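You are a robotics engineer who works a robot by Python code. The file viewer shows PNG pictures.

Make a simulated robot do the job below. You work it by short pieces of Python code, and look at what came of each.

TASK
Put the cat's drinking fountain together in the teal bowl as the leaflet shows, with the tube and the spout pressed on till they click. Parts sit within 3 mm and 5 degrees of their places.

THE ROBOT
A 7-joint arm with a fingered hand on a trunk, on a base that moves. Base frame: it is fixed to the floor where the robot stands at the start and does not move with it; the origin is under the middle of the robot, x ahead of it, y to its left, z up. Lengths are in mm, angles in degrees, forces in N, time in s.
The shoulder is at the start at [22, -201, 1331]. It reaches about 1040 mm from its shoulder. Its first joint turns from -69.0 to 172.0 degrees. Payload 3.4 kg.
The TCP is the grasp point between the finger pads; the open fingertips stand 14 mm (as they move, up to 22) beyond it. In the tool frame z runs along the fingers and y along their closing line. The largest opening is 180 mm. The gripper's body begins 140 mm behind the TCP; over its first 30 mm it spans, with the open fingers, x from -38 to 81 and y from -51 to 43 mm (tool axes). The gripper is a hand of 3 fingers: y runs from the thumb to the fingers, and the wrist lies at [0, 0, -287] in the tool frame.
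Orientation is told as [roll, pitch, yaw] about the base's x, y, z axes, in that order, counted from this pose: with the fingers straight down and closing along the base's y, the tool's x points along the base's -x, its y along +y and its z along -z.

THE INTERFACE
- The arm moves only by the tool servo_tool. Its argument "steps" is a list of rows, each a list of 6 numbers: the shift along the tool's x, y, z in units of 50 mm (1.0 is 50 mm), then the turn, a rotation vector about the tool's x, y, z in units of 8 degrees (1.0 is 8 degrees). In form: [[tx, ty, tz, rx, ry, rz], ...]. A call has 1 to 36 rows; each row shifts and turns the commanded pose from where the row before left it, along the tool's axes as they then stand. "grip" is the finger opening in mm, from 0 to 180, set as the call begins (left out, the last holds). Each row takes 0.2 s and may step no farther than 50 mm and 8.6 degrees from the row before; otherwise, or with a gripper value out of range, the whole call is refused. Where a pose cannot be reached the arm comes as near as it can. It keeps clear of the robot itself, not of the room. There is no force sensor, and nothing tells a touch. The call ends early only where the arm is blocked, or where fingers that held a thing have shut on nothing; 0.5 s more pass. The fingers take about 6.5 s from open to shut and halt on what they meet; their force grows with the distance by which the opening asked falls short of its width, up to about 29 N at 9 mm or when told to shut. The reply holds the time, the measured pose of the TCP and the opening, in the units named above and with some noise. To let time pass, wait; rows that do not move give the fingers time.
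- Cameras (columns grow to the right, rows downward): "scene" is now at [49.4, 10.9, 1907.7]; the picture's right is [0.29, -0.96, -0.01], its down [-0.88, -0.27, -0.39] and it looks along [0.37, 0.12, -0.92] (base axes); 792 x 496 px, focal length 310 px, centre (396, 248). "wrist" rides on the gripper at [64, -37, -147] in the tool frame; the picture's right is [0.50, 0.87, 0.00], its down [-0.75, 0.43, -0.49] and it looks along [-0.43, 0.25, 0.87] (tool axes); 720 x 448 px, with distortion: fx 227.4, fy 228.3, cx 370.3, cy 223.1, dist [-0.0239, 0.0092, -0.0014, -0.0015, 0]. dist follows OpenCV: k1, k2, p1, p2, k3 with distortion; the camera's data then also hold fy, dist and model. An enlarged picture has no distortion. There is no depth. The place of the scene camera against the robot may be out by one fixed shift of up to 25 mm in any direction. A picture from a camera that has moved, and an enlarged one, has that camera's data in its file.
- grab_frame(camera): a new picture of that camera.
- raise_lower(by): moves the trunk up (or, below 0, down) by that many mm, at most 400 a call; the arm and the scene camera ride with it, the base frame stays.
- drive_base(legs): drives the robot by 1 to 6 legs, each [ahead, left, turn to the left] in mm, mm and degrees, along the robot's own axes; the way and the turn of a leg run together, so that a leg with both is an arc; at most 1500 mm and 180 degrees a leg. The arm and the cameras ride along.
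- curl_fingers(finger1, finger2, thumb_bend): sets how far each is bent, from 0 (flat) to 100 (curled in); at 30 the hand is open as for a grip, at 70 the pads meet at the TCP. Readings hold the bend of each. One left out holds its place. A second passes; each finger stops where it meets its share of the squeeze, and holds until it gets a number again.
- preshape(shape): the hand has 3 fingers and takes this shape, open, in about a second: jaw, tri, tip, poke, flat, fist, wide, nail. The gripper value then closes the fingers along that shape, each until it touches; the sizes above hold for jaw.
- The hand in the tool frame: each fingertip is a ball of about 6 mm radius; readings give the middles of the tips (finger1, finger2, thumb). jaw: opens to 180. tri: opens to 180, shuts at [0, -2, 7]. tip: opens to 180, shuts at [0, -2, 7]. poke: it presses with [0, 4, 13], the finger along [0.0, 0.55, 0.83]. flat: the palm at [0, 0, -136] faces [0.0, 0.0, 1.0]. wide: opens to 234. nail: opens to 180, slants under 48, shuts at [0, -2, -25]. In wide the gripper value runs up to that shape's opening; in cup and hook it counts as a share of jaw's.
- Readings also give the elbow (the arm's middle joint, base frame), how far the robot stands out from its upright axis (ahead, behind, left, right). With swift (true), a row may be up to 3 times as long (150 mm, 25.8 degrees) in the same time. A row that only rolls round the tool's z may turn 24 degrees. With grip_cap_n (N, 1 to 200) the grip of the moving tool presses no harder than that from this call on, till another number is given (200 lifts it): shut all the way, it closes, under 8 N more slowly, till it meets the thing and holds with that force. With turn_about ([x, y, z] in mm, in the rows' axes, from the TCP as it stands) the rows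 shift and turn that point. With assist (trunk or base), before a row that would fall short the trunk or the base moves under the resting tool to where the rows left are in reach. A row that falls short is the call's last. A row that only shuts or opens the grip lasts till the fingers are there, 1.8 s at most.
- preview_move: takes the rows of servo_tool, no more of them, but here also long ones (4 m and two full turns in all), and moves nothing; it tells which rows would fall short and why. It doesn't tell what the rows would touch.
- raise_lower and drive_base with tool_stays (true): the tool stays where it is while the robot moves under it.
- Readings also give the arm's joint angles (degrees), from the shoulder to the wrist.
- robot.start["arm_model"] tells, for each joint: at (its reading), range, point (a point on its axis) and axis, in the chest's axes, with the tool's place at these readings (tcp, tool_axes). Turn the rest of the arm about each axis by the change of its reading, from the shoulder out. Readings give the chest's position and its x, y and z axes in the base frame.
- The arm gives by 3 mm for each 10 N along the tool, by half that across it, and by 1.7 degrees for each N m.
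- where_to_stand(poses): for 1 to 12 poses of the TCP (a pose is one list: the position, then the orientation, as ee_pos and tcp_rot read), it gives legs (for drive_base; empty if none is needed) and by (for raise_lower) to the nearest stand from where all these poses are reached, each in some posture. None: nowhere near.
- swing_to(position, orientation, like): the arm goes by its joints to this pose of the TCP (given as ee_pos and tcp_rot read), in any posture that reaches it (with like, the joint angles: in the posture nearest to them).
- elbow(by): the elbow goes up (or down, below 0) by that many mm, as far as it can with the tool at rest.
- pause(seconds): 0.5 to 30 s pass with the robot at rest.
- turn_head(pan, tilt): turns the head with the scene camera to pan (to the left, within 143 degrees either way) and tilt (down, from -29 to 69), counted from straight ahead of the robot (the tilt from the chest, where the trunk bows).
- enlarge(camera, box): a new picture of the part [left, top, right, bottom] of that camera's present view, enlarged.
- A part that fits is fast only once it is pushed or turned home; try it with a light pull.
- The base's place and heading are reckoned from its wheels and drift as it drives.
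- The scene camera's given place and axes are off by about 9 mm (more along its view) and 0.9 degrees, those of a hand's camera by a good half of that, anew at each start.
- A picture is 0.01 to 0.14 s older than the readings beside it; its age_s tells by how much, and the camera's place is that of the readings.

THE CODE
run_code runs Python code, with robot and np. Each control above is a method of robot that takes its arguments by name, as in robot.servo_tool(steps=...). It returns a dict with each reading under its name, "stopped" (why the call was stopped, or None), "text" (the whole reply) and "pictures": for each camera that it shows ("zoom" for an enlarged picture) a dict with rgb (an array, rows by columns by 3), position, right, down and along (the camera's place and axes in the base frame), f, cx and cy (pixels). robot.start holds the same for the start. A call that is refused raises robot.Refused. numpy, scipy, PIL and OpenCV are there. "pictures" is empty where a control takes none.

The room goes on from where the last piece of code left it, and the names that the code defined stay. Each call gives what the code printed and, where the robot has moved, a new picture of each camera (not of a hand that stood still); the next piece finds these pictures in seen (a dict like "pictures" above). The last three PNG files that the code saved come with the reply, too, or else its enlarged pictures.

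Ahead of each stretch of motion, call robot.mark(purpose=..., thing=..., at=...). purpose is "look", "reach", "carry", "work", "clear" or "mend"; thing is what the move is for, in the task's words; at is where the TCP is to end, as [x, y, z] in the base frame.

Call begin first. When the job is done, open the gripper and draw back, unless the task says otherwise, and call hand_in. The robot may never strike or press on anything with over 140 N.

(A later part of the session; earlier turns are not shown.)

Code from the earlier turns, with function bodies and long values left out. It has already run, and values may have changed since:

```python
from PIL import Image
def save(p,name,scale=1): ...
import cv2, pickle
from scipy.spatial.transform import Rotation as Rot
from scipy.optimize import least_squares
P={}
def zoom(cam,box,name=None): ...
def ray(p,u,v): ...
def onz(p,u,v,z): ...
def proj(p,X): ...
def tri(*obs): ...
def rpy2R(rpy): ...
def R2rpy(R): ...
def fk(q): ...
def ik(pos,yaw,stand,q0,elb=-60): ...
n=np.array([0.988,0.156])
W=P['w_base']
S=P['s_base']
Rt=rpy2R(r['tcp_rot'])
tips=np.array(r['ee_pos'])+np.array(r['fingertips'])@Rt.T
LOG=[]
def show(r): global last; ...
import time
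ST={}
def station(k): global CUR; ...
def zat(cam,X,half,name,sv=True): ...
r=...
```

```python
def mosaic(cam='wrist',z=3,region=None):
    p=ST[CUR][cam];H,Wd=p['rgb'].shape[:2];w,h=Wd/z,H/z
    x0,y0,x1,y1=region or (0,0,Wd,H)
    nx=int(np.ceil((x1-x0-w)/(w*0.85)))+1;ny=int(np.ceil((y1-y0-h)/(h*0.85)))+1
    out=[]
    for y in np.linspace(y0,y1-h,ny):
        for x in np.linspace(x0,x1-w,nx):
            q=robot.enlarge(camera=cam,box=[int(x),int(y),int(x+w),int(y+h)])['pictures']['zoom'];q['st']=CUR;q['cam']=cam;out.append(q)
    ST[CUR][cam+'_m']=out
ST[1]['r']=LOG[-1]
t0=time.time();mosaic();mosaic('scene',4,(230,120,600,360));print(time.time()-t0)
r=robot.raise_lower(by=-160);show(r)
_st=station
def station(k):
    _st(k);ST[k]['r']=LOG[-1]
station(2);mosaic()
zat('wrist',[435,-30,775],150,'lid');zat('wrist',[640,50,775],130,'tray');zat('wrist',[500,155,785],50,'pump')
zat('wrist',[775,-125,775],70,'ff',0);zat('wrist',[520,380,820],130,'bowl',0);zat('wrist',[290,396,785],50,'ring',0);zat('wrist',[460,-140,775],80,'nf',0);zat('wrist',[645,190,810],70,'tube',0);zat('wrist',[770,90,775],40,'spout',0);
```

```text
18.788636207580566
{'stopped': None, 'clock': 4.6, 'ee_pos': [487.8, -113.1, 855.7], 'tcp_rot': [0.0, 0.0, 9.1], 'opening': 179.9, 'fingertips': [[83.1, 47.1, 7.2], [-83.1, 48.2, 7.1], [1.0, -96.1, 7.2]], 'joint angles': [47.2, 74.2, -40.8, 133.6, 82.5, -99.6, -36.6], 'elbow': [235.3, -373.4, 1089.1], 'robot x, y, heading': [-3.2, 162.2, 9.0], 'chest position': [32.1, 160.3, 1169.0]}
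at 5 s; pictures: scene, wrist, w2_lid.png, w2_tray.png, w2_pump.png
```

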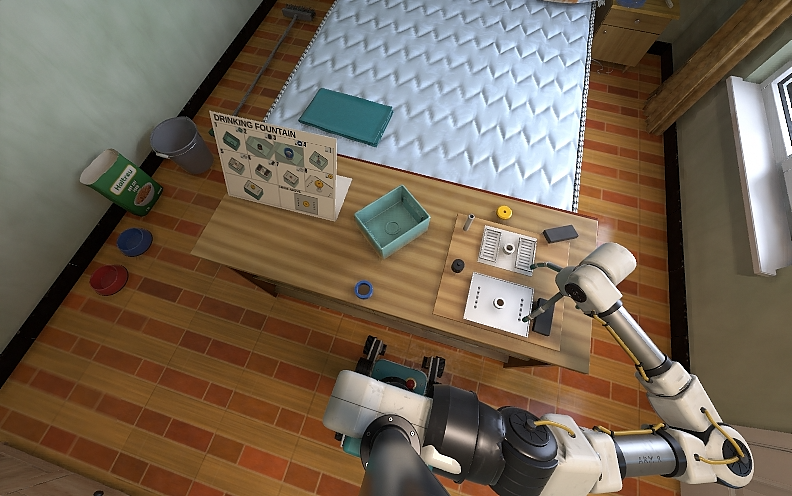

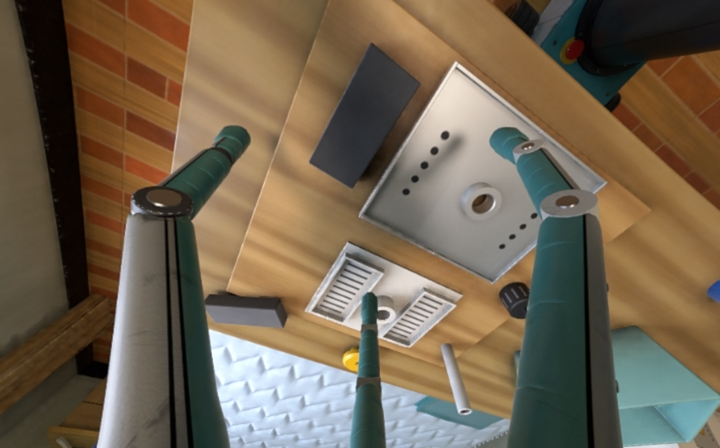

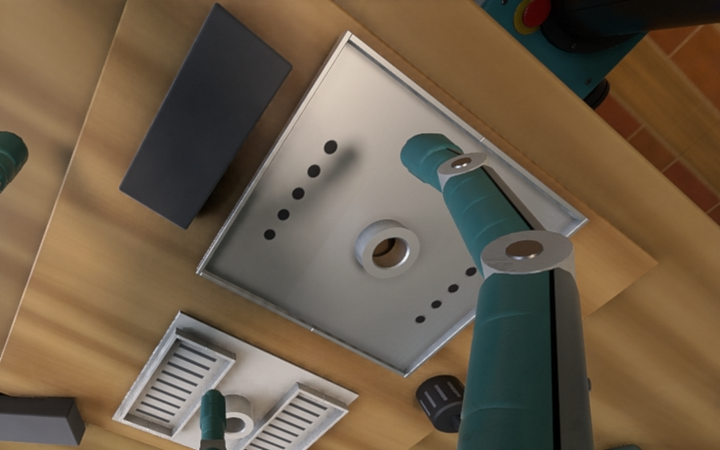

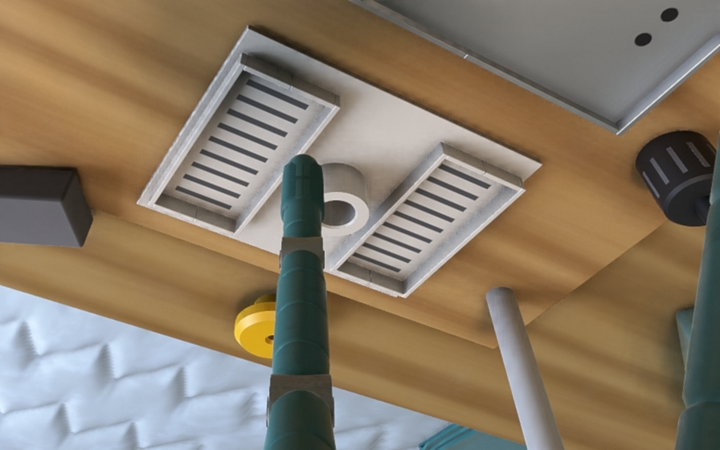

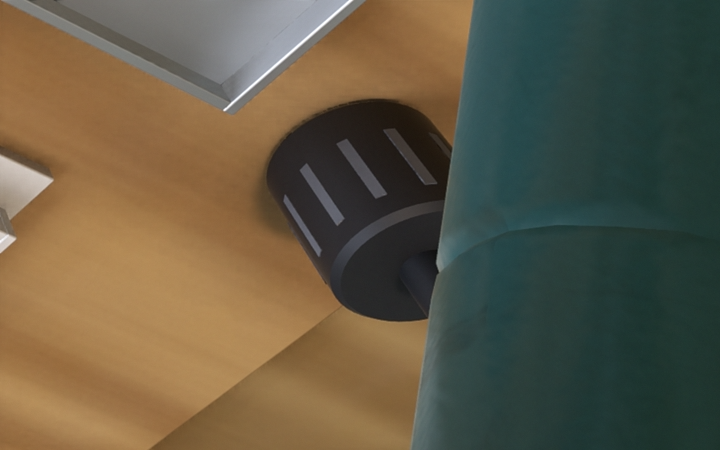

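```python
print(LOG[-1])
A,B=P['w1_lid'],P['w2_lid']
for nm,a,b in [('h1',(325,144),(331,147)),('h5',(269.5,234.5),(269.5,234.5)),('g5',(430,330.5),(420,319.5)),('hub',(387,249.5),(390,253)),('c1',(334,37),(348,31)),('c2',(197,275),(196,273)),('c3',(419,398),(405,377)),('f1',(217,13),(217,3)),('f2',(284,66),(292,66)),('f3',(187,226),(187,229)),('f4',(123,184),(119,189))]:
    print(nm,*tri((A,*a),(B,*b)))
A,B=P['w1_tray'],P['w2_tray']
for nm,a,b in [('t1',(255,1),(248,26)),('t2',(545,155),(542,164)),('t3',(140,202),(137,204)),('p1',(444,135),(443,152)),('p2',(528,179),(525,190)),('tube',(514,323),(500,298))]:
    print(nm,*tri((A,*a),(B,*b)))
A,B=P['w1_pump'],P['w2_pump']
for nm,a,b in [('s1',(349,157),(343,141)),('s2',(365,183),(380,196)),('s3',(381,147),(390,129)),('s4',(400,173),(431,184))]:
    print(nm,*tri((A,*a),(B,*b)))
mosaic('scene',4,(180,100,640,380))
zat('scene',[560,420,820],150,'bowl');zat('scene',[660,50,775],150,'tray');zat('scene',[460,0,775],150,'lid');zat('scene',[310,396,785],50,'ring',0);zat('scene',[790,-40,775],100,'ff',0);zat('scene',[600,180,800],100,'tube',0);zat('scene',[520,-110,850],130,'hand',0);
```

```text
{'stopped': None, 'clock': 4.6, 'ee_pos': [487.8, -113.1, 855.7], 'tcp_rot': [0.0, 0.0, 9.1], 'opening': 179.9, 'shape': 'jaw', 'bend': [30.0, 30.0, 30.0], 'fingertips': [[83.1, 47.1, 7.2], [-83.1, 48.2, 7.1], [1.0, -96.1, 7.2]], 'joint angles': [47.2, 74.2, -40.8, 133.6, 82.5, -99.6, -36.6], 'elbow': [235.3, -373.4, 1089.1], 'trunk travel left (down, up)': [-277.0, 266.0], 'robot x, y, heading': [-3.2, 162.2, 9.0], 'stands out': [533.0, 284.0, 261.0, 652.0], 'chest position': [32.1, 160.3, 1169.0], 'chest axes': [[0.9829, 0.1564, -0.0968], [-0.1566, 0.9876, 0.0055], [0.0965, 0.0097, 0.9953]], 'head pan, tilt': [17.0, 67.0]}
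h1 [412.38 -81.89 774.42] [0.7, 0.7]
h5 [476.32 -73.16 779.38] [0.9, 0.9]
g5 [453.9   65.93 778.95] [1.2, 1.2]
hub [433.31  -9.16 793.56] [1.0, 1.0]
c1 [ 366.85 -117.69  769.33] [0.0, 0.0]
c2 [526.41 -96.22 789.57] [1.2, 1.2]
c3 [495.54  97.98 787.01] [1.3, 1.3]
f1 [ 402.3  -179.32  773.8 ] [0.8, 0.8]
f2 [ 396.94 -130.26  769.82] [0.7, 0.7]
f3 [ 503.69 -121.36  793.91] [0.6, 0.6]
f4 [ 507.31 -167.55  798.98] [0.3, 0.3]
t1 [568.55 -81.28 773.6 ] [0.7, 0.7]
t2 [540.32 100.8  772.81] [1.1, 1.1]
t3 [707.44 -58.52 775.51] [0.8, 0.8]
p1 [563.12  42.87 782.03] [0.9, 0.9]
p2 [554.61  98.69 782.31] [1.3, 1.3]
tube [640.59 180.4  770.7 ] [1.3, 1.3]
s1 [486.91 136.06 779.33] [1.1, 1.1]
s2 [487.46 135.04 795.92] [1.0, 1.0]
s3 [477.86 141.33 779.21] [1.2, 1.2]
s4 [478.22 141.03 795.55] [1.1, 1.1]
at 5 s; pictures: s2_bowl.png, s2_tray.png, s2_lid.png
```

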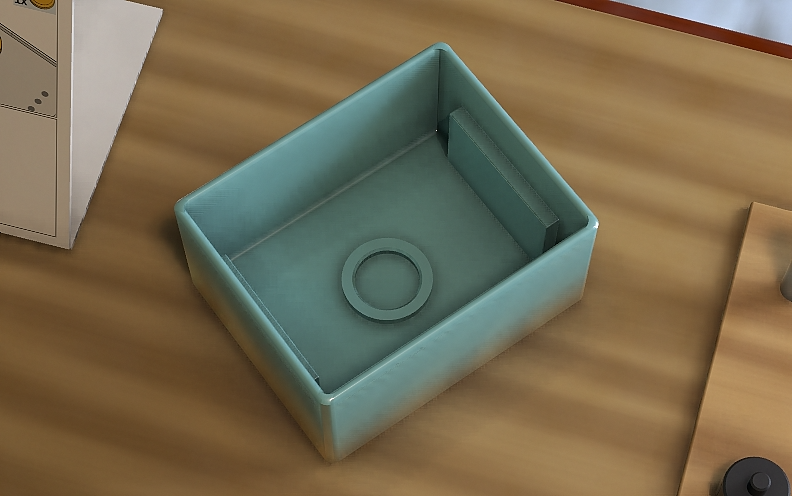

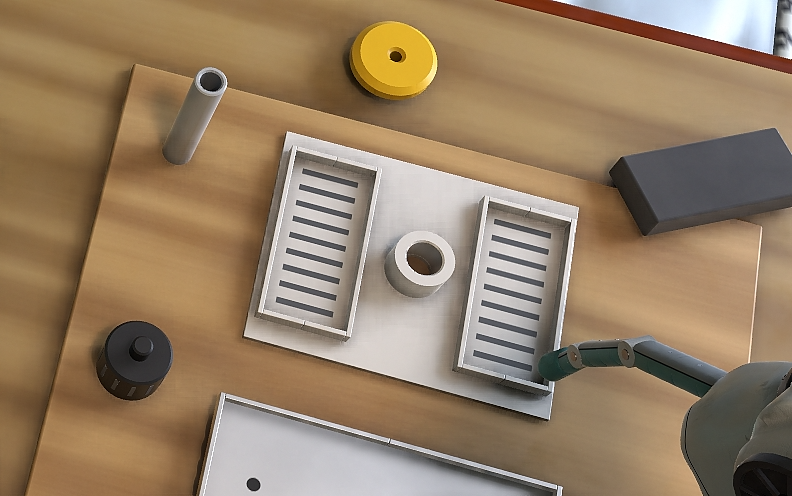

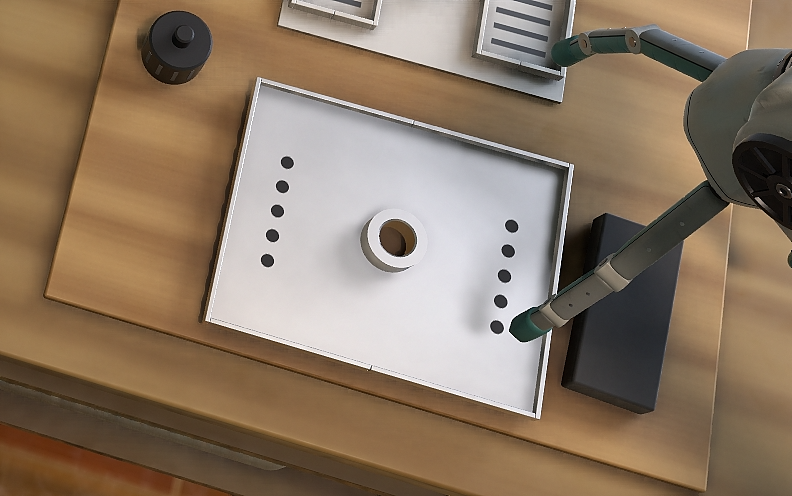

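```python
CMD={'p':np.array(LOG[-1]['ee_pos'],float),'R':rpy2R(LOG[-1]['tcp_rot'])}
def sync():
    CMD['p']=np.array(LOG[-1]['ee_pos'],float);CMD['R']=rpy2R(LOG[-1]['tcp_rot'])
def path(wps,rpy=None,n=None,v=170,rad=40,rot_span=(0,1),minrows=2):
    pts=[CMD['p']]+[np.array(w,float) for w in wps];dense=[pts[0]]
    for i in range(1,len(pts)-1):
        a,b,c=pts[i-1:i+2];la,lc=np.linalg.norm(a-b),np.linalg.norm(c-b)
        r_=rad[i-1] if hasattr(rad,'__len__') else rad
        A=b+(a-b)/la*min(r_,la*0.5);C=b+(c-b)/lc*min(r_,lc*0.5)
        for s in np.linspace(0,1,12): dense.append((1-s)**2*A+2*s*(1-s)*b+s*s*C)
    dense.append(pts[-1]);dense=np.array(dense)
    L=np.r_[0,np.cumsum(np.linalg.norm(np.diff(dense,axis=0),axis=1)+1e-9)]
    R1=CMD['R'] if rpy is None else rpy2R([0,0,rpy] if np.isscalar(rpy) else rpy)
    rv=Rot.from_matrix(R1@CMD['R'].T).as_rotvec()
    if n is None: n=int(max(minrows,np.ceil(L[-1]/v/0.2)+1,np.ceil(np.degrees(np.linalg.norm(rv))/5/(rot_span[1]-rot_span[0]))))
    out=[]
    for k in range(1,n+1):
        s=0.5-0.5*np.cos(np.pi*k/n);s=0.8*s+0.2*k/n
        p=np.array([np.interp(s*L[-1],L,dense[:,j]) for j in range(3)])
        sr=np.clip((s-rot_span[0])/(rot_span[1]-rot_span[0]),0,1)
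        out.append((p,Rot.from_rotvec(rv*sr).as_matrix()@CMD['R']))
    return out
def torows(poses):
    p,R=CMD['p'],CMD['R'];rows=[]
    for q,Q in poses:
        rows.append([float(x) for x in np.r_[R.T@(q-p)/50,np.degrees(Rot.from_matrix(R.T@Q).as_rotvec())/8]]);p,R=q,Q
    return rows
def run(poses,**kw):
    r=robot.servo_tool(steps=torows(poses),**kw)
    CMD['p'],CMD['R']=poses[-1];show(r)
    print('cmd',CMD['p'],R2rpy(CMD['R']),'err',np.array(r['ee_pos'])-CMD['p'])
    if r['stopped']: print(r['text'])
    return r
def go(wps,rpy=None,grip=None,cap=None,hold=0,**kw):
    poses=path(wps,rpy,**kw);poses+=[poses[-1]]*hold
    k={}
    if grip is not None:k['grip']=grip
    if cap is not None:k['grip_cap_n']=cap
    return run(poses,**k)
def prev(wps,rpy=None,**kw):
    print(robot.preview_move(steps=torows(path(wps,rpy,**kw)))['text'])
prev([[494,155,850]],30,n=14)
robot.mark(purpose='reach',thing='pump',at=[494,155,793])
r=go([[494,155,850]],30,grip=70,n=14)
station(3);mosaic()
zat('wrist',[494,155,790],50,'pump');zat('wrist',[520,390,820],130,'bowl');zat('scene',[510,160,850],130,'hand');
```

```text
every row is in reach
fingertips at the last pose, as now bent (base frame): [[398.0, 157.0, 843.0], [542.0, 240.0, 843.0], [542.0, 74.0, 843.0]]
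{'stopped': None, 'clock': 8.6, 'ee_pos': [492.9, 156.3, 848.6], 'tcp_rot': [-0.1, 0.3, 30.0], 'opening': 69.7, 'fingertips': [[36.0, 20.5, 6.5], [-36.2, 21.0, 6.8], [0.9, -40.5, 7.8]], 'joint angles': [77.6, 38.7, -75.3, 126.0, 80.6, -101.1, -26.3], 'elbow': [411.8, -192.8, 1077.4], 'robot x, y, heading': [-3.2, 162.2, 9.0], 'chest position': [31.4, 162.5, 1169.5]}
cmd [494. 155. 850.] [ 0.  0. 30.] err [-1.1  1.3 -1.4]
at 9 s; pictures: scene, wrist, w3_pump.png, w3_bowl.png, s3_hand.png
```

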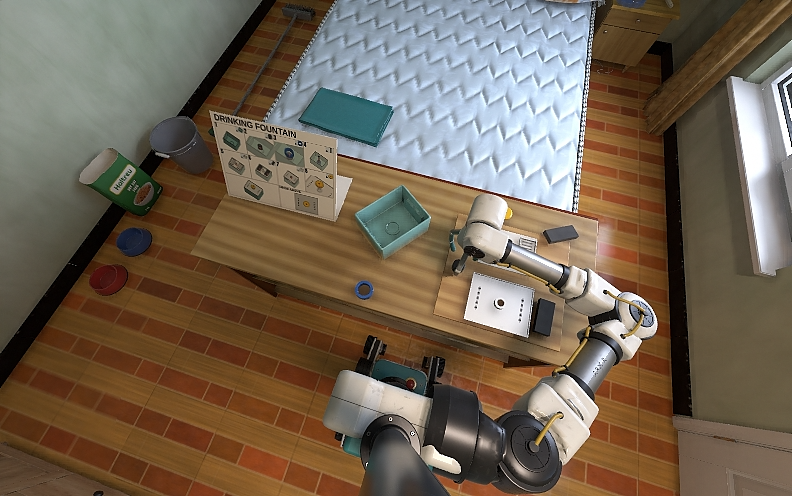

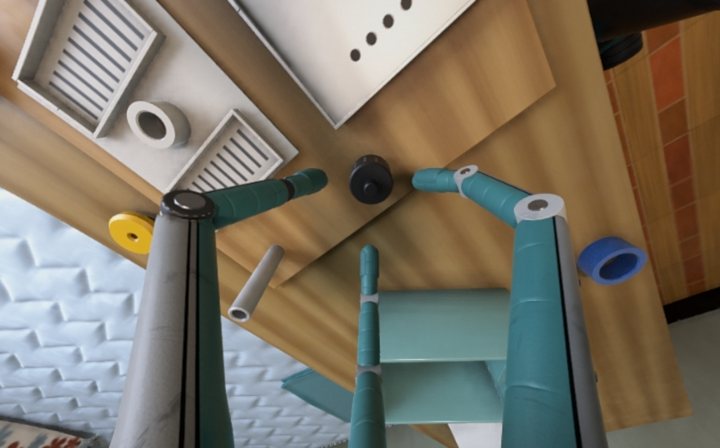

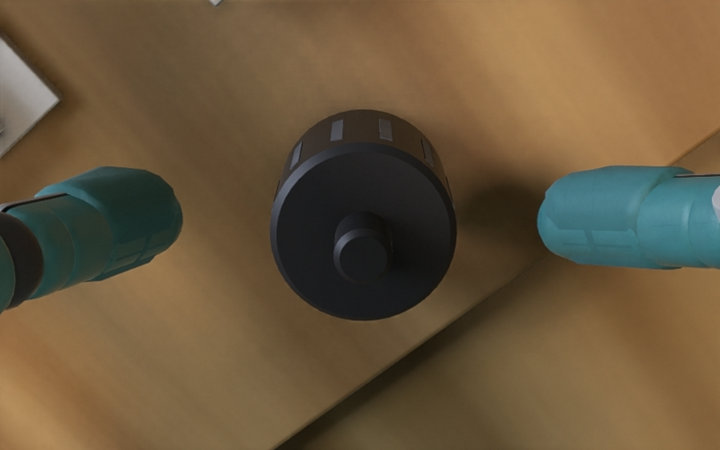

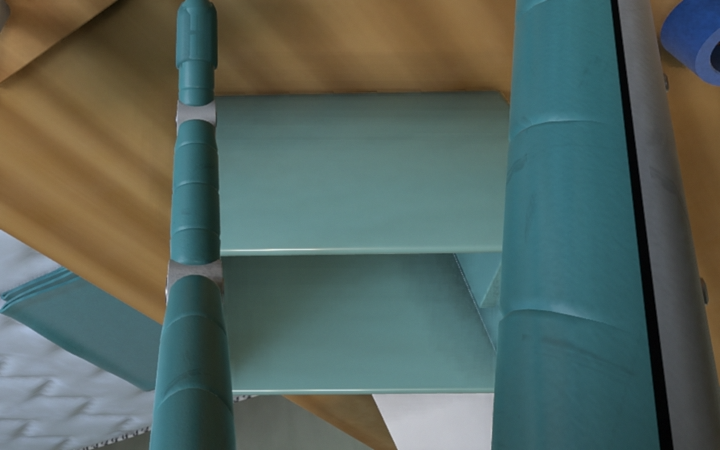

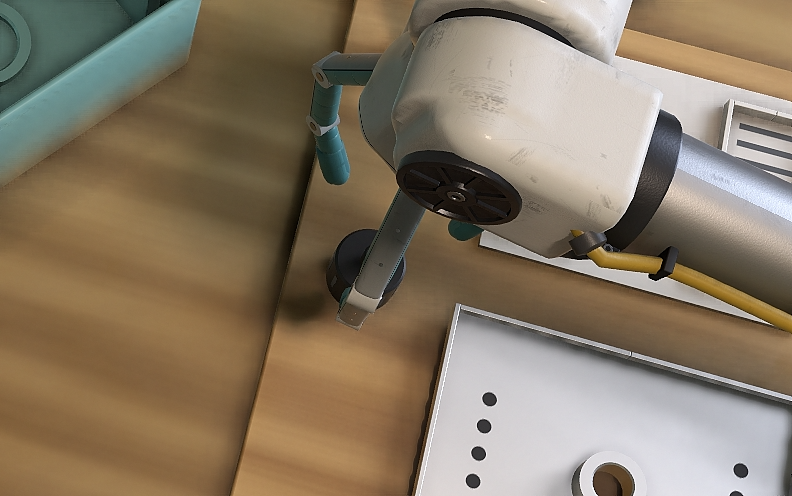

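```python
def toolpose(k):
    r=ST[k]['r'];return np.array(r['ee_pos']),rpy2R(r['tcp_rot'])
def fing(p,k,u,v,ang,off):
    o,d=ray(p,u,v);t,R=toolpose(k);o=R.T@(o-t);d=R.T@d
    e=np.array([np.cos(np.radians(ang)),np.sin(np.radians(ang)),0]);m=np.array([-e[1],e[0],0])
    if m@o<0:m=-m
    X=o+d*(off-m@o)/(m@d);return np.array([X@e,X[2]])
for k,pts in [(2,[(566,202),(529,148)]),(3,[(538,206),(465,172)])]:
    print(k,[fing(P['w%d'%k],k,*uv,30,7) for uv in pts])
print(fing(P['w3'],3,190,203,270,7),fing(P['w2'],2,165,200,270,7))
for k in (1,2,3):
    t,R=toolpose(k);w=P['w%d'%k];print(R.T@(w['position']-t),(R.T@w['right']).round(4).tolist(),(R.T@w['along']).round(4).tolist())
q=zoom('wrist',[400,130,600,255],'w3f1');q=zoom('wrist',[140,130,340,255],'w3f3');q=zoom('wrist',[250,230,490,400],'w3f2')
```

```text
2 [array([ 74.33, -82.66]), array([ 89.25, -38.66])]
3 [array([ 68.34, -78.76]), array([ 61.38, -28.92])]
[ 72.46 -81.05] [ 76.6  -82.96]
[  62.82  -35.5  -146.23] [0.4999, 0.8661, -0.0021] [-0.4247, 0.2474, 0.8708]
[  62.31  -36.2  -146.4 ] [0.4981, 0.8671, -0.0019] [-0.4262, 0.2468, 0.8704]
[  62.31  -37.24 -147.61] [0.5005, 0.8657, -0.0003] [-0.4259, 0.2465, 0.8706]
at 9 s; pictures: w3f1.png, w3f3.png, w3f2.png
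```

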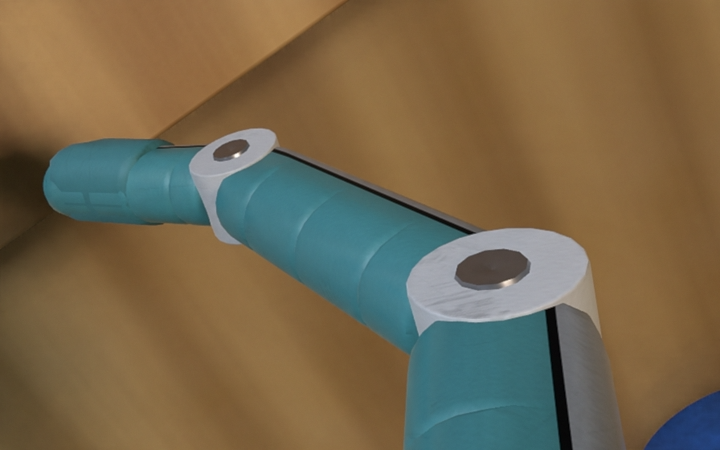

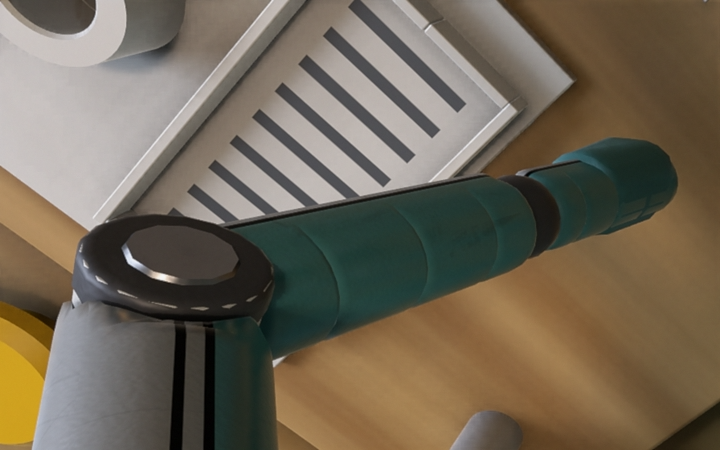

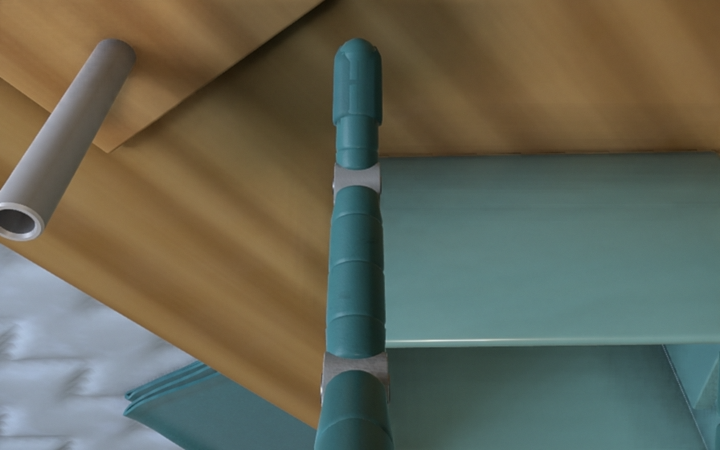

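```python
np.set_printoptions(precision=4)
w=r['pictures']['wrist'];t,R=toolpose(3);print(w['position'],P['w3']['position'],seen['wrist']['position']);print(R.T@(w['position']-t),R.T@w['right'],R.T@w['along'])
w=robot.start['pictures']['wrist'];t=np.array(robot.start['ee_pos']);R=rpy2R(robot.start['tcp_rot']);print(R.T@(w['position']-t),R.T@w['right'],R.T@w['along'])
print(r['pictures']['scene']['position'],P['s3']['position'],P['s2']['position'])
np.set_printoptions(precision=2)
COR={}   # (cam,station)->(pos,Rrows)
def camR(p): 
    U,_,Vt=np.linalg.svd(np.array([p['right'],p['down'],p['along']]));return U@Vt
HE=np.zeros(6)
def applyc(p,x):
    R=camR(p);return np.array(p['position'])+R.T@x[:3], Rot.from_rotvec(np.radians(x[3:])).as_matrix().T@R
def campose(cam,k):
    if (cam,k) in COR:return COR[(cam,k)]
    return applyc(ST[k][cam],HE if cam=='wrist' else SE)
SE=np.zeros(6)
def C(p,cam=None,k=None):
    if isinstance(p,str):p=P[p]
    pos,R=campose(cam or p['cam'],k if k is not None else p['st']);q=dict(p);q.update(position=pos,right=R[0],down=R[1],along=R[2]);return q
def tiles(cam,k):
    return sorted(ST[k].get(cam+'_m',[])+[p for p in P.values() if p.get('st')==k and p.get('cam')==cam],key=lambda p:p['f'])
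def sample(cam,k,X):
    sh=X.shape[:2];out=np.zeros(sh+(3,),np.uint8);Xf=X.reshape(-1,3)
    pos,R=campose(cam,k);c=(Xf-pos)@R.T;x=(c[:,0]/c[:,2]).reshape(sh);y=(c[:,1]/c[:,2]).reshape(sh);ok=(c[:,2]>0).reshape(sh)
    for p in tiles(cam,k):
        u=(x*p['f']+p['cx']+PO).astype(np.float32);v=(y*p['f']+p['cy']+PO).astype(np.float32);H,W=p['rgb'].shape[:2]
        m=ok&(u>1)&(v>1)&(u<W-2)&(v<H-2)
        if m.any(): out[m]=cv2.remap(p['rgb'],u,v,cv2.INTER_CUBIC)[m]
    return out
PO=0.0
def ortho(cam,k,c,half,res=0.25):
    # picture up = +x, left = +y
    hx,hy=half if hasattr(half,'__len__') else (half,half)
    a=np.arange(-hx,hx+1e-6,res);b=np.arange(-hy,hy+1e-6,res);A,B=np.meshgrid(a,b,indexing='ij')
    X=np.stack([c[0]-A,c[1]-B,np.full_like(A,c[2])],-1);return sample(cam,k,X),X
def sv(im,name): Image.fromarray(im).save(name+'.png')
ims=[ortho(cam,k,[560,50,775],(260,260),0.8)[0] for cam,k in [('wrist',1),('wrist',2),('wrist',3),('scene',2)]]
sv(np.vstack([np.hstack(ims[:2]),np.hstack(ims[2:])]),'o')
```

```text
Traceback (most recent call last):
  File "code15", line 3, in <module>
    w=r['pictures']['wrist'];t,R=toolpose(3);print(w['position'],P['w3']['position'],seen['wrist']['position']);print(R.T@(w['position']-t),R.T@w['right'],R.T@w['along'])
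      ~~~~~~~~~~~~~^^^^^^^^^
KeyError: 'wrist'
at 9 s; pictures: none, as the robot has not moved
```

```python
np.set_printoptions(precision=4)
print(P['w3']['position'],seen['wrist']['position'])
w=robot.start['pictures']['wrist'];t=np.array(robot.start['ee_pos']);R=rpy2R(robot.start['tcp_rot']);print(R.T@(w['position']-t),R.T@w['right'],R.T@w['along'])
print(P['s3']['position'],P['s2']['position'])
np.set_printoptions(precision=2)
COR={}   # (cam,station)->(pos,Rrows)
def camR(p): 
    U,_,Vt=np.linalg.svd(np.array([p['right'],p['down'],p['along']]));return U@Vt
HE=np.zeros(6)
def applyc(p,x):
    R=camR(p);return np.array(p['position'])+R.T@x[:3], Rot.from_rotvec(np.radians(x[3:])).as_matrix().T@R
def campose(cam,k):
    if (cam,k) in COR:return COR[(cam,k)]
    return applyc(ST[k][cam],HE if cam=='wrist' else SE)
SE=np.zeros(6)
def C(p,cam=None,k=None):
    if isinstance(p,str):p=P[p]
    pos,R=campose(cam or p['cam'],k if k is not None else p['st']);q=dict(p);q.update(position=pos,right=R[0],down=R[1],along=R[2]);return q
def tiles(cam,k):
    return sorted(ST[k].get(cam+'_m',[])+[p for p in P.values() if p.get('st')==k and p.get('cam')==cam],key=lambda p:p['f'])
def sample(cam,k,X):
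    sh=X.shape[:2];out=np.zeros(sh+(3,),np.uint8);Xf=X.reshape(-1,3)
    pos,R=campose(cam,k);c=(Xf-pos)@R.T;x=(c[:,0]/c[:,2]).reshape(sh);y=(c[:,1]/c[:,2]).reshape(sh);ok=(c[:,2]>0).reshape(sh)
    for p in tiles(cam,k):
        u=(x*p['f']+p['cx']+PO).astype(np.float32);v=(y*p['f']+p['cy']+PO).astype(np.float32);H,W=p['rgb'].shape[:2]
        m=ok&(u>1)&(v>1)&(u<W-2)&(v<H-2)
        if m.any(): out[m]=cv2.remap(p['rgb'],u,v,cv2.INTER_CUBIC)[m]
    return out
PO=0.0
def ortho(cam,k,c,half,res=0.25):
    # picture up = +x, left = +y
    hx,hy=half if hasattr(half,'__len__') else (half,half)
    a=np.arange(-hx,hx+1e-6,res);b=np.arange(-hy,hy+1e-6,res);A,B=np.meshgrid(a,b,indexing='ij')
    X=np.stack([c[0]-A,c[1]-B,np.full_like(A,c[2])],-1);return sample(cam,k,X),X
def sv(im,name): Image.fromarray(im).save(name+'.png')
ims=[ortho(cam,k,[560,50,775],(260,260),0.8)[0] for cam,k in [('wrist',1),('wrist',2),('wrist',3),('scene',2)]]
sv(np.vstack([np.hstack(ims[:2]),np.hstack(ims[2:])]),'o')
```

```text
[458.1  93.5 996.6] [458.1  93.5 996.6]
[  62.5549  -36.     -145.991 ] [ 0.5002  0.8659 -0.0001] [-0.4266  0.2466  0.8702]
[ 124.3  197.3 1747.1] [ 123.3  193.8 1747. ]
at 9 s; pictures: o.png
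```

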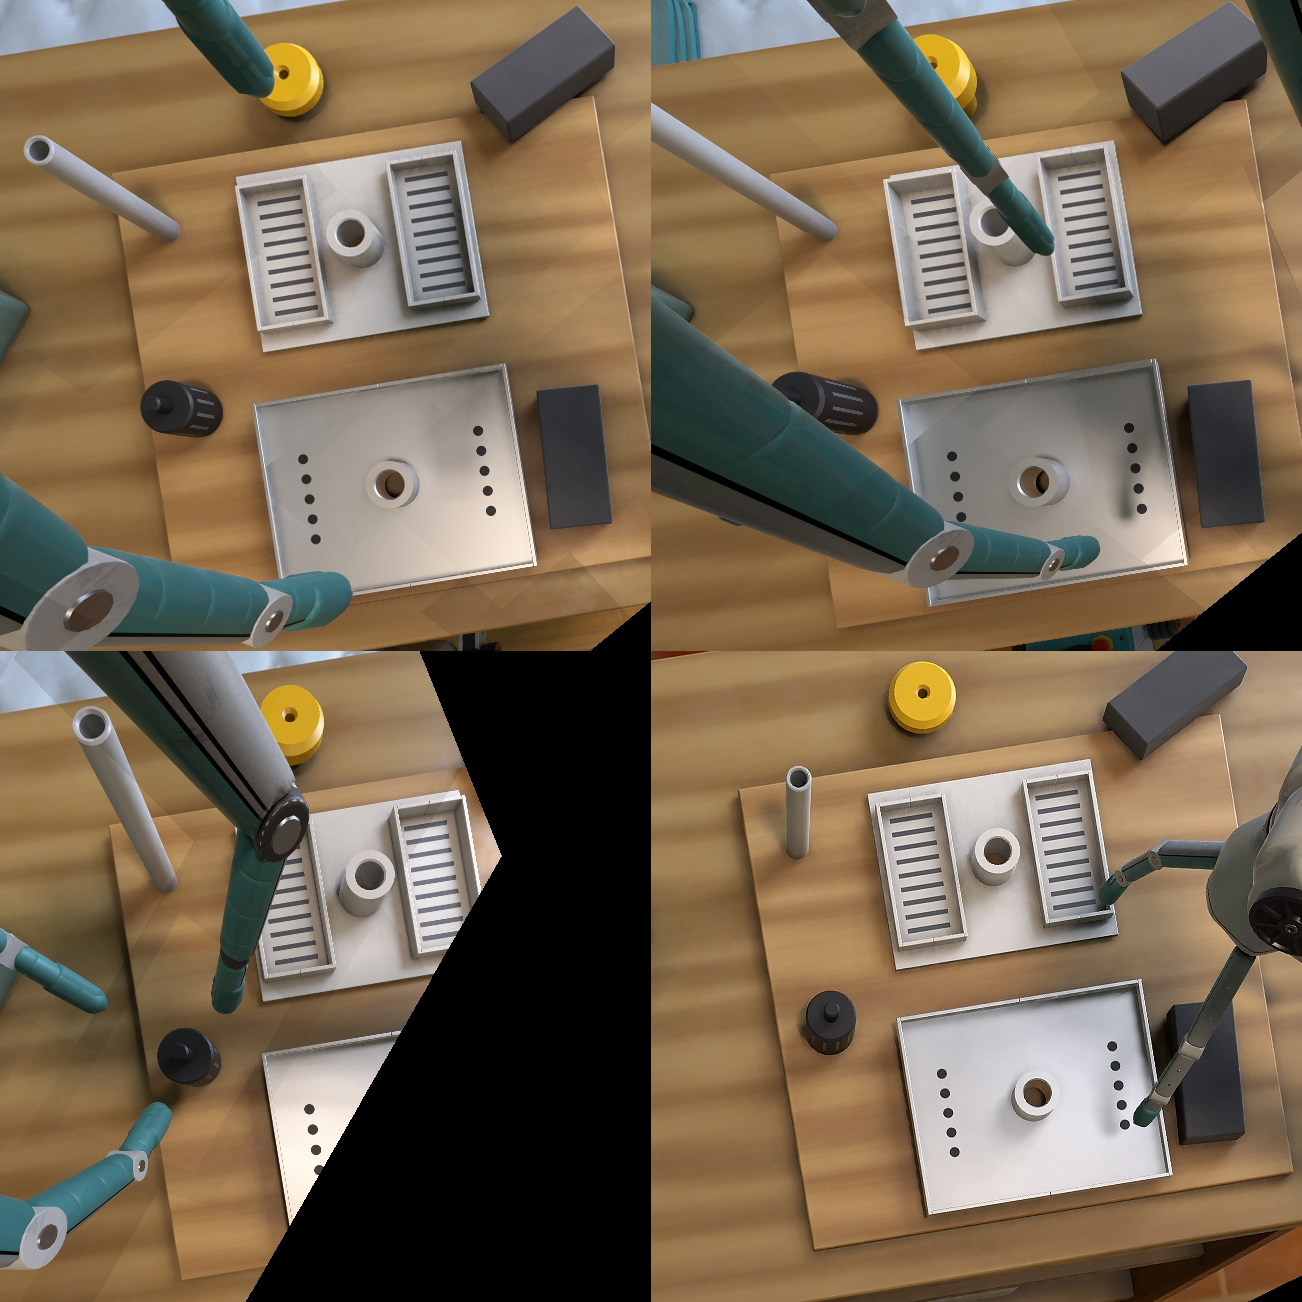

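```python
from scipy import ndimage as ndi
OBS={}
def addobs(cam,k,name,X):
    pos,R=campose(cam,k);c=R@(np.array(X)-pos);OBS[(cam,k,name)]=c[:2]/c[2]
def blob(cam,k,c,area,srch=6,half=(14,28)):
    im,X=ortho(cam,k,c,half,0.25);g=im.astype(float).mean(2)
    bg=ndi.grey_closing(g,size=(45,45));bg=ndi.gaussian_filter(bg,3)
    m=(g<0.62*bg);lab,nn=ndi.label(m)
    for i in range(1,nn+1):
        mm=lab==i;a=mm.sum()/16;cc=X[mm].mean(0)
        if mm[0].any() or mm[-1].any() or mm[:,0].any() or mm[:,-1].any():continue
        if abs(a/area-1)<0.25 and np.linalg.norm(cc-c)<srch:
            ext=np.sqrt(12*np.linalg.eigvalsh(np.cov(X[mm][:,:2].T)))
            return cc,a,ext
def circ(cam,k,c,r,pol=0,srch=2.5,arcs=None,ch=None,fixr=False,draw=None,it=3,sig=0.25):
    c=np.array(c,float);th=np.radians(np.arange(0,360,2.))
    if arcs: th=np.radians(np.concatenate([np.arange(a,b,2.) for a,b in arcs]))
    for i in range(it):
        s=srch if i==0 else min(srch,1.2 if i==1 else 0.7)
        d=np.arange(-s-1,s+1,0.05);E=np.stack([np.cos(th),np.sin(th),0*th],1)
        im=0
        for dt in (-0.012,0,0.012):
            E2=np.stack([np.cos(th+dt),np.sin(th+dt),0*th],1)
            im=im+sample(cam,k,c+E2[:,None,:]*(r+d)[None,:,None]).astype(float)/3
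        G=ndi.gaussian_filter1d(im,sig/0.05,axis=1,order=1)
        g=np.linalg.norm(G,axis=2) if pol==0 else pol*(G@np.array(ch or [1,1,1.]))
        g[:,np.abs(d)>s]=-1e9;j=g.argmax(1);ok=np.abs(d[j])<s-0.06
        pts=(c+E*(r+d[j])[:,None])[ok]
        f=lambda x:np.linalg.norm(pts[:,:2]-x[:2],axis=1)-(r if fixr else x[2])
        s_=least_squares(f,[c[0],c[1],r],loss='soft_l1',f_scale=0.2);s_=least_squares(f,s_.x,loss='cauchy',f_scale=0.12)
        c[:2]=s_.x[:2];r=r if fixr else s_.x[2]
    inl=(np.abs(s_.fun)<0.25).sum()/len(th)
    if draw is not None:
        h=r*1.5+4;res=2*h/319;im,X=ortho(cam,k,c,h,res);im=np.ascontiguousarray(cv2.resize(im,(320,320)))
        im=(255*(im/255.)**0.7).astype(np.uint8)
        for a in th[::3]: cv2.circle(im,(int(round(159.5-r*np.sin(a)/res)),int(round(159.5-r*np.cos(a)/res))),1,(255,0,0),-1)
        cv2.putText(im,'%s%s'%(cam[0],k),(3,15),0,0.5,(255,255,0));draw.append(im)
    return c,round(float(r),2),round(float(inl),2)
def sheet(ims,name='o',w=4):
    ims=list(ims)
    w=min(w,len(ims))
    while len(ims)%w:ims.append(np.zeros_like(ims[0]))
    sv(np.vstack([np.hstack(ims[i:i+w]) for i in range(0,len(ims),w)]),name)
def loc(c,ang,a,b,z): 
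    t=np.radians(ang);return np.array([c[0]+a*np.cos(t)-b*np.sin(t),c[1]+a*np.sin(t)+b*np.cos(t),z])
PT={}
for j,s in enumerate((-1,1)):
    for i in range(5):PT['L%d%d'%(j,i)]=loc([432.5,-7],9,(i-2)*16.2,s*71,775)
    for i in range(9):PT['T%d%d'%(j,i)]=loc([623,31],9,(i-4)*11.2,s*61,775)
for cam,k,off in [('wrist',1,[0,0,0]),('wrist',2,[1,1,0]),('wrist',3,[1,-3,0]),('scene',2,[28,11,0])]:
    out=[]
    for nm,X in PT.items():
        b=blob(cam,k,X+off,55 if nm[0]=='L' else 36*3.5,5.5,(14,14) if nm[0]=='L' else (14,28))
        if b and (nm[0]=='L' and b[2][0]/b[2][1]>0.93 or nm[0]=='T' and b[2][1]>33): addobs(cam,k,nm,b[0]);out.append((nm,round(b[2][1],1).item()))
    print(cam,k,out)
D=[]
def px(u,v):return [560+260-0.8*(v%651),50+260-0.8*(u%651),775]
for cam,k,nm,uv,rr in [('wrist',1,'tube',(39,150),12),('wrist',3,'tube',(92,726),15),('scene',2,'tube',(799,779),10),('wrist',1,'thub',(351,234),19.5),('wrist',3,'thub',(370,874),20),('scene',2,'thub',(997,851),19),('wrist',1,'lhub',(390,483),19),('wrist',2,'lhub',(1034,481),20),('scene',2,'lhub',(1037,1093),19)]:
    c=circ(cam,k,px(*uv),rr*(0.6 if nm!='tube' else 0.68),pol=1,draw=D);print(cam,k,nm,c);addobs(cam,k,nm,c[0])
sheet(D,w=3)
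```

```text
wrist 1 [('L00', 7.1), ('L01', 7.0), ('L02', 7.0), ('L03', 7.0), ('L04', 7.0), ('L10', 6.8), ('L11', 6.9), ('L12', 6.9), ('L13', 6.8), ('L14', 6.8)]
wrist 2 [('L00', 7.1), ('L01', 7.1), ('L02', 7.1), ('L03', 7.0), ('L04', 7.0), ('L11', 7.0), ('L12', 7.0), ('L13', 6.9), ('L14', 7.0)]
wrist 3 [('T08', 34.8), ('L12', 7.2), ('L13', 7.2), ('L14', 7.2)]
scene 2 [('L00', 7.0), ('L01', 7.1), ('L02', 7.2), ('L03', 7.1), ('L04', 7.0), ('T00', 34.1), ('T01', 34.1), ('T02', 34.2), ('T03', 34.1), ('T04', 34.3), ('T05', 34.1), ('T06', 34.2), ('T07', 34.2), ('T08', 34.2), ('L10', 7.1), ('L11', 7.1), ('L12', 7.0), ('L13', 7.0), ('L14', 7.0)]
wrist 1 tube (array([699.82, 278.87, 775.  ]), 8.02, 0.82)
wrist 3 tube (array([759.77, 236.74, 775.  ]), 10.31, 0.72)
scene 2 tube (array([718.11, 192.35, 775.  ]), 6.85, 0.93)
wrist 1 thub (array([633.47,  29.97, 775.  ]), 11.08, 0.88)
wrist 3 thub (array([640.65,  14.65, 775.  ]), 11.59, 1.0)
scene 2 thub (array([660.04,  33.33, 775.  ]), 10.76, 0.97)
wrist 1 lhub (array([432.65,  -1.86, 775.  ]), 11.58, 0.7)
wrist 2 lhub (array([434.72,   3.68, 775.  ]), 11.83, 0.73)
scene 2 lhub (array([467.12,   1.16, 775.  ]), 11.52, 0.73)
at 9 s; pictures: o.png
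```

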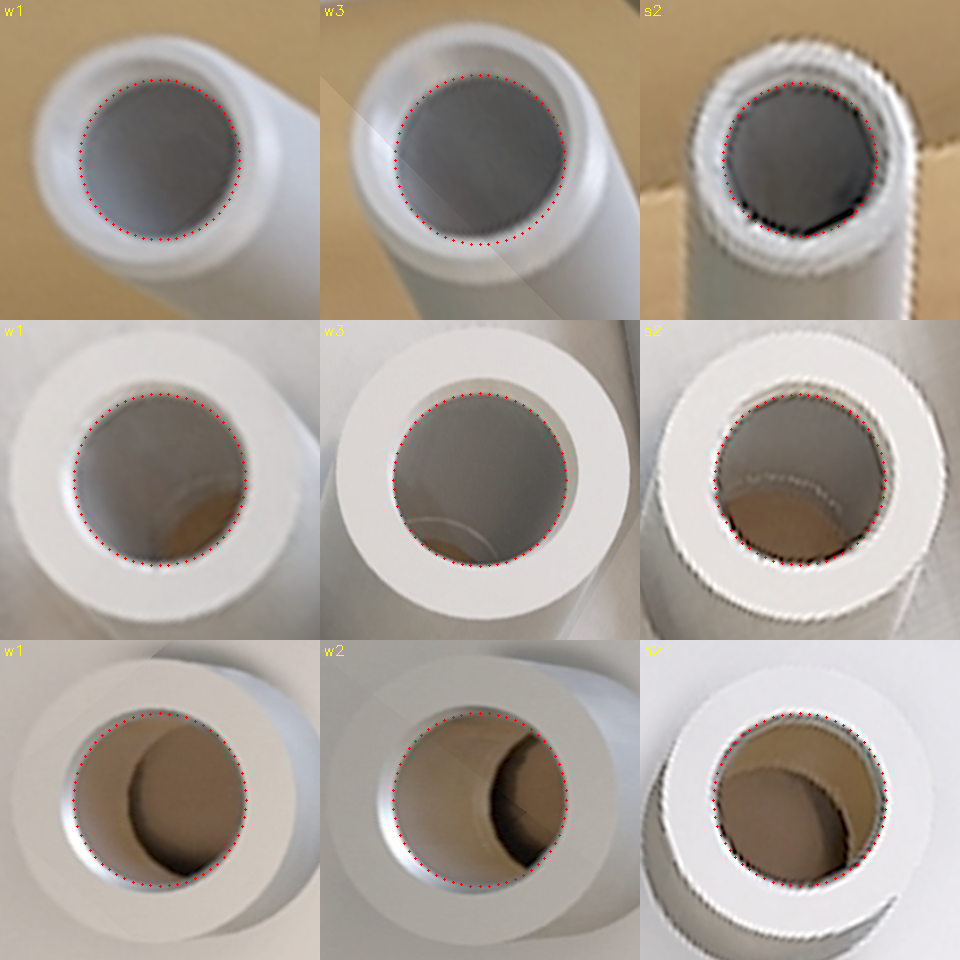

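```python
PO=-0.5
def detect(cam,k,off=(0,0,0),pre='LT',srch=5.5):
    out=[]
    for nm,X in PT.items():
        if nm[0] not in pre or len(nm)!=3:continue
        b=blob(cam,k,X+off,52 if nm[0]=='L' else 100,srch,(14,14) if nm[0]=='L' else (14,28))
        if b and (nm[0]=='L' and b[2][0]/b[2][1]>0.93 or nm[0]=='T' and 32.5<b[2][1]<36): addobs(cam,k,nm,b[0]);out.append(nm)
    print(cam,k,out)
for j,s in enumerate((-1,1)):
    for i in range(9):PT['T%d%d'%(j,i)]=loc([622,21],9,(i-4)*11.0,s*60,775)
for cam,k,off in [('wrist',1,[0,0,0]),('wrist',2,[1,1,0]),('wrist',3,[1,-3,0]),('scene',2,[28,15,0])]: detect(cam,k,off)
from scipy.sparse import lil_matrix
EXTRA=[]
def BA(verbose=True):
    global HE,SE
    names=[nm for nm in sorted({o[2] for o in OBS}) if sum(o[2]==nm for o in OBS)>=2]
    views=sorted({o[:2] for o in OBS if o[2] in names},key=str)
    obs=[(views.index(o[:2]),names.index(o[2]),v) for o,v in OBS.items() if o[2] in names]
    X0=[]
    for j,nm in enumerate(names):
        A=np.zeros((3,3));b=np.zeros(3)
        for vi,ni,v in obs:
            if ni==j:
                o,R=campose(*views[vi]);d=R.T@np.r_[v,1];d/=np.linalg.norm(d);M=np.eye(3)-np.outer(d,d);A+=M;b+=M@o
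        X0.append(np.linalg.solve(A,b))
    vi=np.array([o[0] for o in obs]);ni=np.array([o[1] for o in obs]);uv=np.array([o[2] for o in obs])
    sg=np.array([0.0004 if names[j][0].isupper() else 0.001 for j in ni])
    base=[(np.array(ST[k][c]['position']),camR(ST[k][c])) for c,k in views]
    def poses(x):
        out=[]
        for i,(c,k) in enumerate(views):
            y=(x[:6] if c=='wrist' else x[6:12])+x[12+6*i:18+6*i];p,R=base[i]
            out.append((p+R.T@y[:3],Rot.from_rotvec(np.radians(y[3:])).as_matrix().T@R))
        return out
    nv=len(views)
    def rep(x):
        ps=poses(x);X=x[12+6*nv:].reshape(-1,3);Pp=np.array([p[0] for p in ps])[vi];RR=np.array([p[1] for p in ps])[vi]
        c=np.einsum('nij,nj->ni',RR,X[ni]-Pp);return (c[:,:2]/c[:,2:]-uv)/sg[:,None]
    def f(x):
        e=rep(x);e=e/(1+(e**2).sum(1,keepdims=True)/4)**0.25;X=x[12+6*nv:].reshape(-1,3)
        res=[e.ravel(),x[:6]/[3,3,4,.35,.35,.35],x[6:12]/[18,18,20,.7,.7,.7],(x[12:12+6*nv].reshape(-1,6)/[.3,.3,.3,.05,.05,.05]).ravel()]
        for pre in 'LTUM':
            z=np.array([X[j,2] for j,nm in enumerate(names) if nm[0]==pre])
            if len(z):res.append((z-z.mean())/0.1)
        for g in EXTRA: res.append(g(x[:6]))
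        return np.concatenate(res)
    s=least_squares(f,np.r_[HE,SE,np.zeros(6*nv),np.ravel(X0)],x_scale='jac')
    HE,SE=s.x[:6],s.x[6:12];cov=np.linalg.inv(s.jac.T@s.jac);sd=np.sqrt(np.diag(cov))
    COR.clear()
    for v,p in zip(views,poses(s.x)):COR[v]=p
    for j,nm in enumerate(names):PT[nm]=s.x[12+6*nv+3*j:][:3]
    e=np.linalg.norm(rep(s.x),axis=1)
    if verbose:
        print('HE',HE,sd[:6]);print('SE',SE,sd[6:12]);print('rms',np.sqrt((e**2).mean()),[(views[vi[i]],names[ni[i]],round(e[i],1).item()) for i in np.argsort(-e)[:4]])
        for i,v in enumerate(views):print(v,s.x[12+6*i:18+6*i],(vi==i).sum())
        print({nm:PT[nm].round(1).tolist() for nm in names if not nm[0].isupper() or nm[1:] in('00','04','10','14','08','18')})
BA()
```

```text
wrist 1 ['L00', 'L01', 'L02', 'L03', 'L04', 'T08', 'L10', 'L11', 'L12', 'L13', 'L14', 'T11', 'T13', 'T14', 'T15', 'T16', 'T18']
wrist 2 ['L00', 'L01', 'L02', 'L03', 'L04', 'T03', 'T04', 'T05', 'T06', 'T07', 'T08', 'L11', 'L12', 'L13', 'L14', 'T11', 'T12', 'T13', 'T14', 'T15', 'T16', 'T18']
wrist 3 ['T01', 'L12', 'L13', 'L14', 'T11', 'T13']
scene 2 ['L00', 'L01', 'L02', 'L03', 'L04', 'T01', 'T05', 'T06', 'T08', 'T15']
HE [ 0.73 -1.3  -0.7  -0.35 -0.2  -0.24] [2.1  2.47 3.6  0.1  0.12 0.19]
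SE [ -8.81  17.67 -20.24  -0.5    0.42  -0.16] [3.86 4.53 4.26 0.22 0.23 0.22]
rms 0.32657821781425356 [(('wrist', 2), 'T08', 1.2), (('wrist', 1), 'T08', 0.9), (('scene', 2), 'T04', 0.8), (('scene', 2), 'T15', 0.7)]
('scene', 2) [-0.  0. -0. -0.  0. -0.] 21
('wrist', 1) [-0.27 -0.05 -0.09 -0.   -0.06  0.01] 20
('wrist', 2) [ 0.32  0.15 -0.04 -0.01  0.04 -0.04] 22
('wrist', 3) [-0.05 -0.11  0.13  0.    0.02  0.02] 9
{'L00': [413.7, -84.3, 781.7], 'L04': [476.6, -74.0, 781.7], 'L10': [391.2, 53.3, 781.7], 'L14': [454.1, 63.6, 781.7], 'T04': [637.6, -37.7, 775.1], 'T08': [681.9, -30.3, 775.1], 'T14': [618.2, 80.4, 775.1], 'T18': [662.5, 87.9, 775.1], 'lhub': [434.0, -10.9, 795.5], 'thub': [625.9, 21.0, 793.9], 'tube': [640.0, 179.9, 863.9]}
at 9 s; pictures: none, as the robot has not moved
```

```python
for cam,k in [('wrist',1),('wrist',2),('wrist',3),('scene',2),('scene',1)]: detect(cam,k)
D=[]
X,_=tri((C(P['w3'],'wrist',3),620,264),(C(P['s2'],'scene',2),363,289));print(X)
for cam,k in [('wrist',1),('wrist',3),('scene',1),('scene',2)]:
    c=circ(cam,k,X,21,pol=1,ch=[0,0,1],srch=4,draw=D);print('ring',cam,k,c);addobs(cam,k,'ring',c[0])
X,_=tri((C('w3_pump'),364,258),(C('w1_pump'),417,258));print('nozzle top',X,_)
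for cam,k in [('wrist',1),('wrist',3),('scene',1),('scene',2)]:
    im,_=ortho(cam,k,[X[0],X[1],803],31.9,0.2);im=(255*(im/255.)**0.6).astype(np.uint8);cv2.circle(im,(160,160),100,(255,0,0));D.append(im)
sheet(D)
BA()
sv(np.hstack([ortho('scene',2,[530,400,862],140,0.4)[0],ortho('scene',1,[530,400,862],140,0.4)[0]]),'o2')
sv(np.hstack([ortho('wrist',3,[530,400,862],140,0.4)[0],ortho('wrist',2,[530,400,862],140,0.4)[0]]),'o3')
```

```text
wrist 1 ['L00', 'L01', 'L02', 'L03', 'L04', 'T08', 'L10', 'L11', 'L12', 'L13', 'L14', 'T11', 'T13', 'T14', 'T15', 'T16', 'T17', 'T18']
wrist 2 ['L00', 'L01', 'L02', 'L03', 'L04', 'T03', 'T04', 'T05', 'T06', 'T07', 'T08', 'L11', 'L12', 'L13', 'L14', 'T11', 'T13', 'T14', 'T15', 'T16', 'T17', 'T18']
wrist 3 ['T01', 'T02', 'T03', 'T04', 'T05', 'T06', 'T07', 'T08', 'L12', 'L13', 'L14', 'T11', 'T13']
scene 2 ['L00', 'L01', 'L02', 'L03', 'L04', 'L10', 'L11', 'L12', 'L13', 'L14']
scene 1 ['L00', 'L01', 'L02', 'L03', 'L04', 'T05', 'T06', 'T08', 'L10', 'L11', 'L12', 'L13', 'L14']
[284.   397.38 785.51]
ring wrist 1 (array([285.95, 398.12, 785.51]), 20.51, 0.79)
ring wrist 3 (array([285.26, 398.76, 785.51]), 20.55, 0.78)
ring scene 1 (array([286.52, 397.1 , 785.51]), 20.54, 0.98)
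ring scene 2 (array([286.07, 396.78, 785.51]), 20.53, 0.93)
nozzle top [491.64 153.22 816.19] [0.3, 0.3]
HE [ 0.92 -1.22 -0.55 -0.35 -0.22 -0.26] [2.06 2.45 3.59 0.08 0.12 0.18]
SE [-10.55  14.15 -19.91  -0.66   0.49  -0.12] [3.31 3.97 3.98 0.17 0.17 0.21]
rms 2.5135764045079583 [(('scene', 2), 'T02', 24.7), (('wrist', 1), 'T08', 1.3), (('scene', 2), 'T03', 0.8), (('wrist', 2), 'T08', 0.7)]
('scene', 1) [-0.01 -0.    0.01  0.   -0.01 -0.  ] 14
('scene', 2) [ 0.01  0.   -0.01 -0.    0.01  0.  ] 23
('wrist', 1) [-0.27 -0.04 -0.1  -0.01 -0.05  0.01] 22
('wrist', 2) [ 0.32  0.18 -0.08 -0.02  0.05 -0.04] 23
('wrist', 3) [-0.04 -0.15  0.17  0.01 -0.    0.02] 16
{'L00': [413.8, -84.2, 781.6], 'L04': [476.7, -73.9, 781.6], 'L10': [391.2, 53.4, 781.6], 'L14': [454.1, 63.7, 781.6], 'T04': [637.6, -37.5, 775.1], 'T08': [682.0, -30.1, 775.1], 'T14': [618.2, 80.5, 775.1], 'T18': [662.4, 88.0, 775.1], 'lhub': [434.1, -10.6, 795.3], 'ring': [286.2, 397.3, 786.1], 'thub': [625.9, 21.1, 794.0], 'tube': [640.1, 180.1, 863.8]}
at 9 s; pictures: o.png, o2.png, o3.png
```

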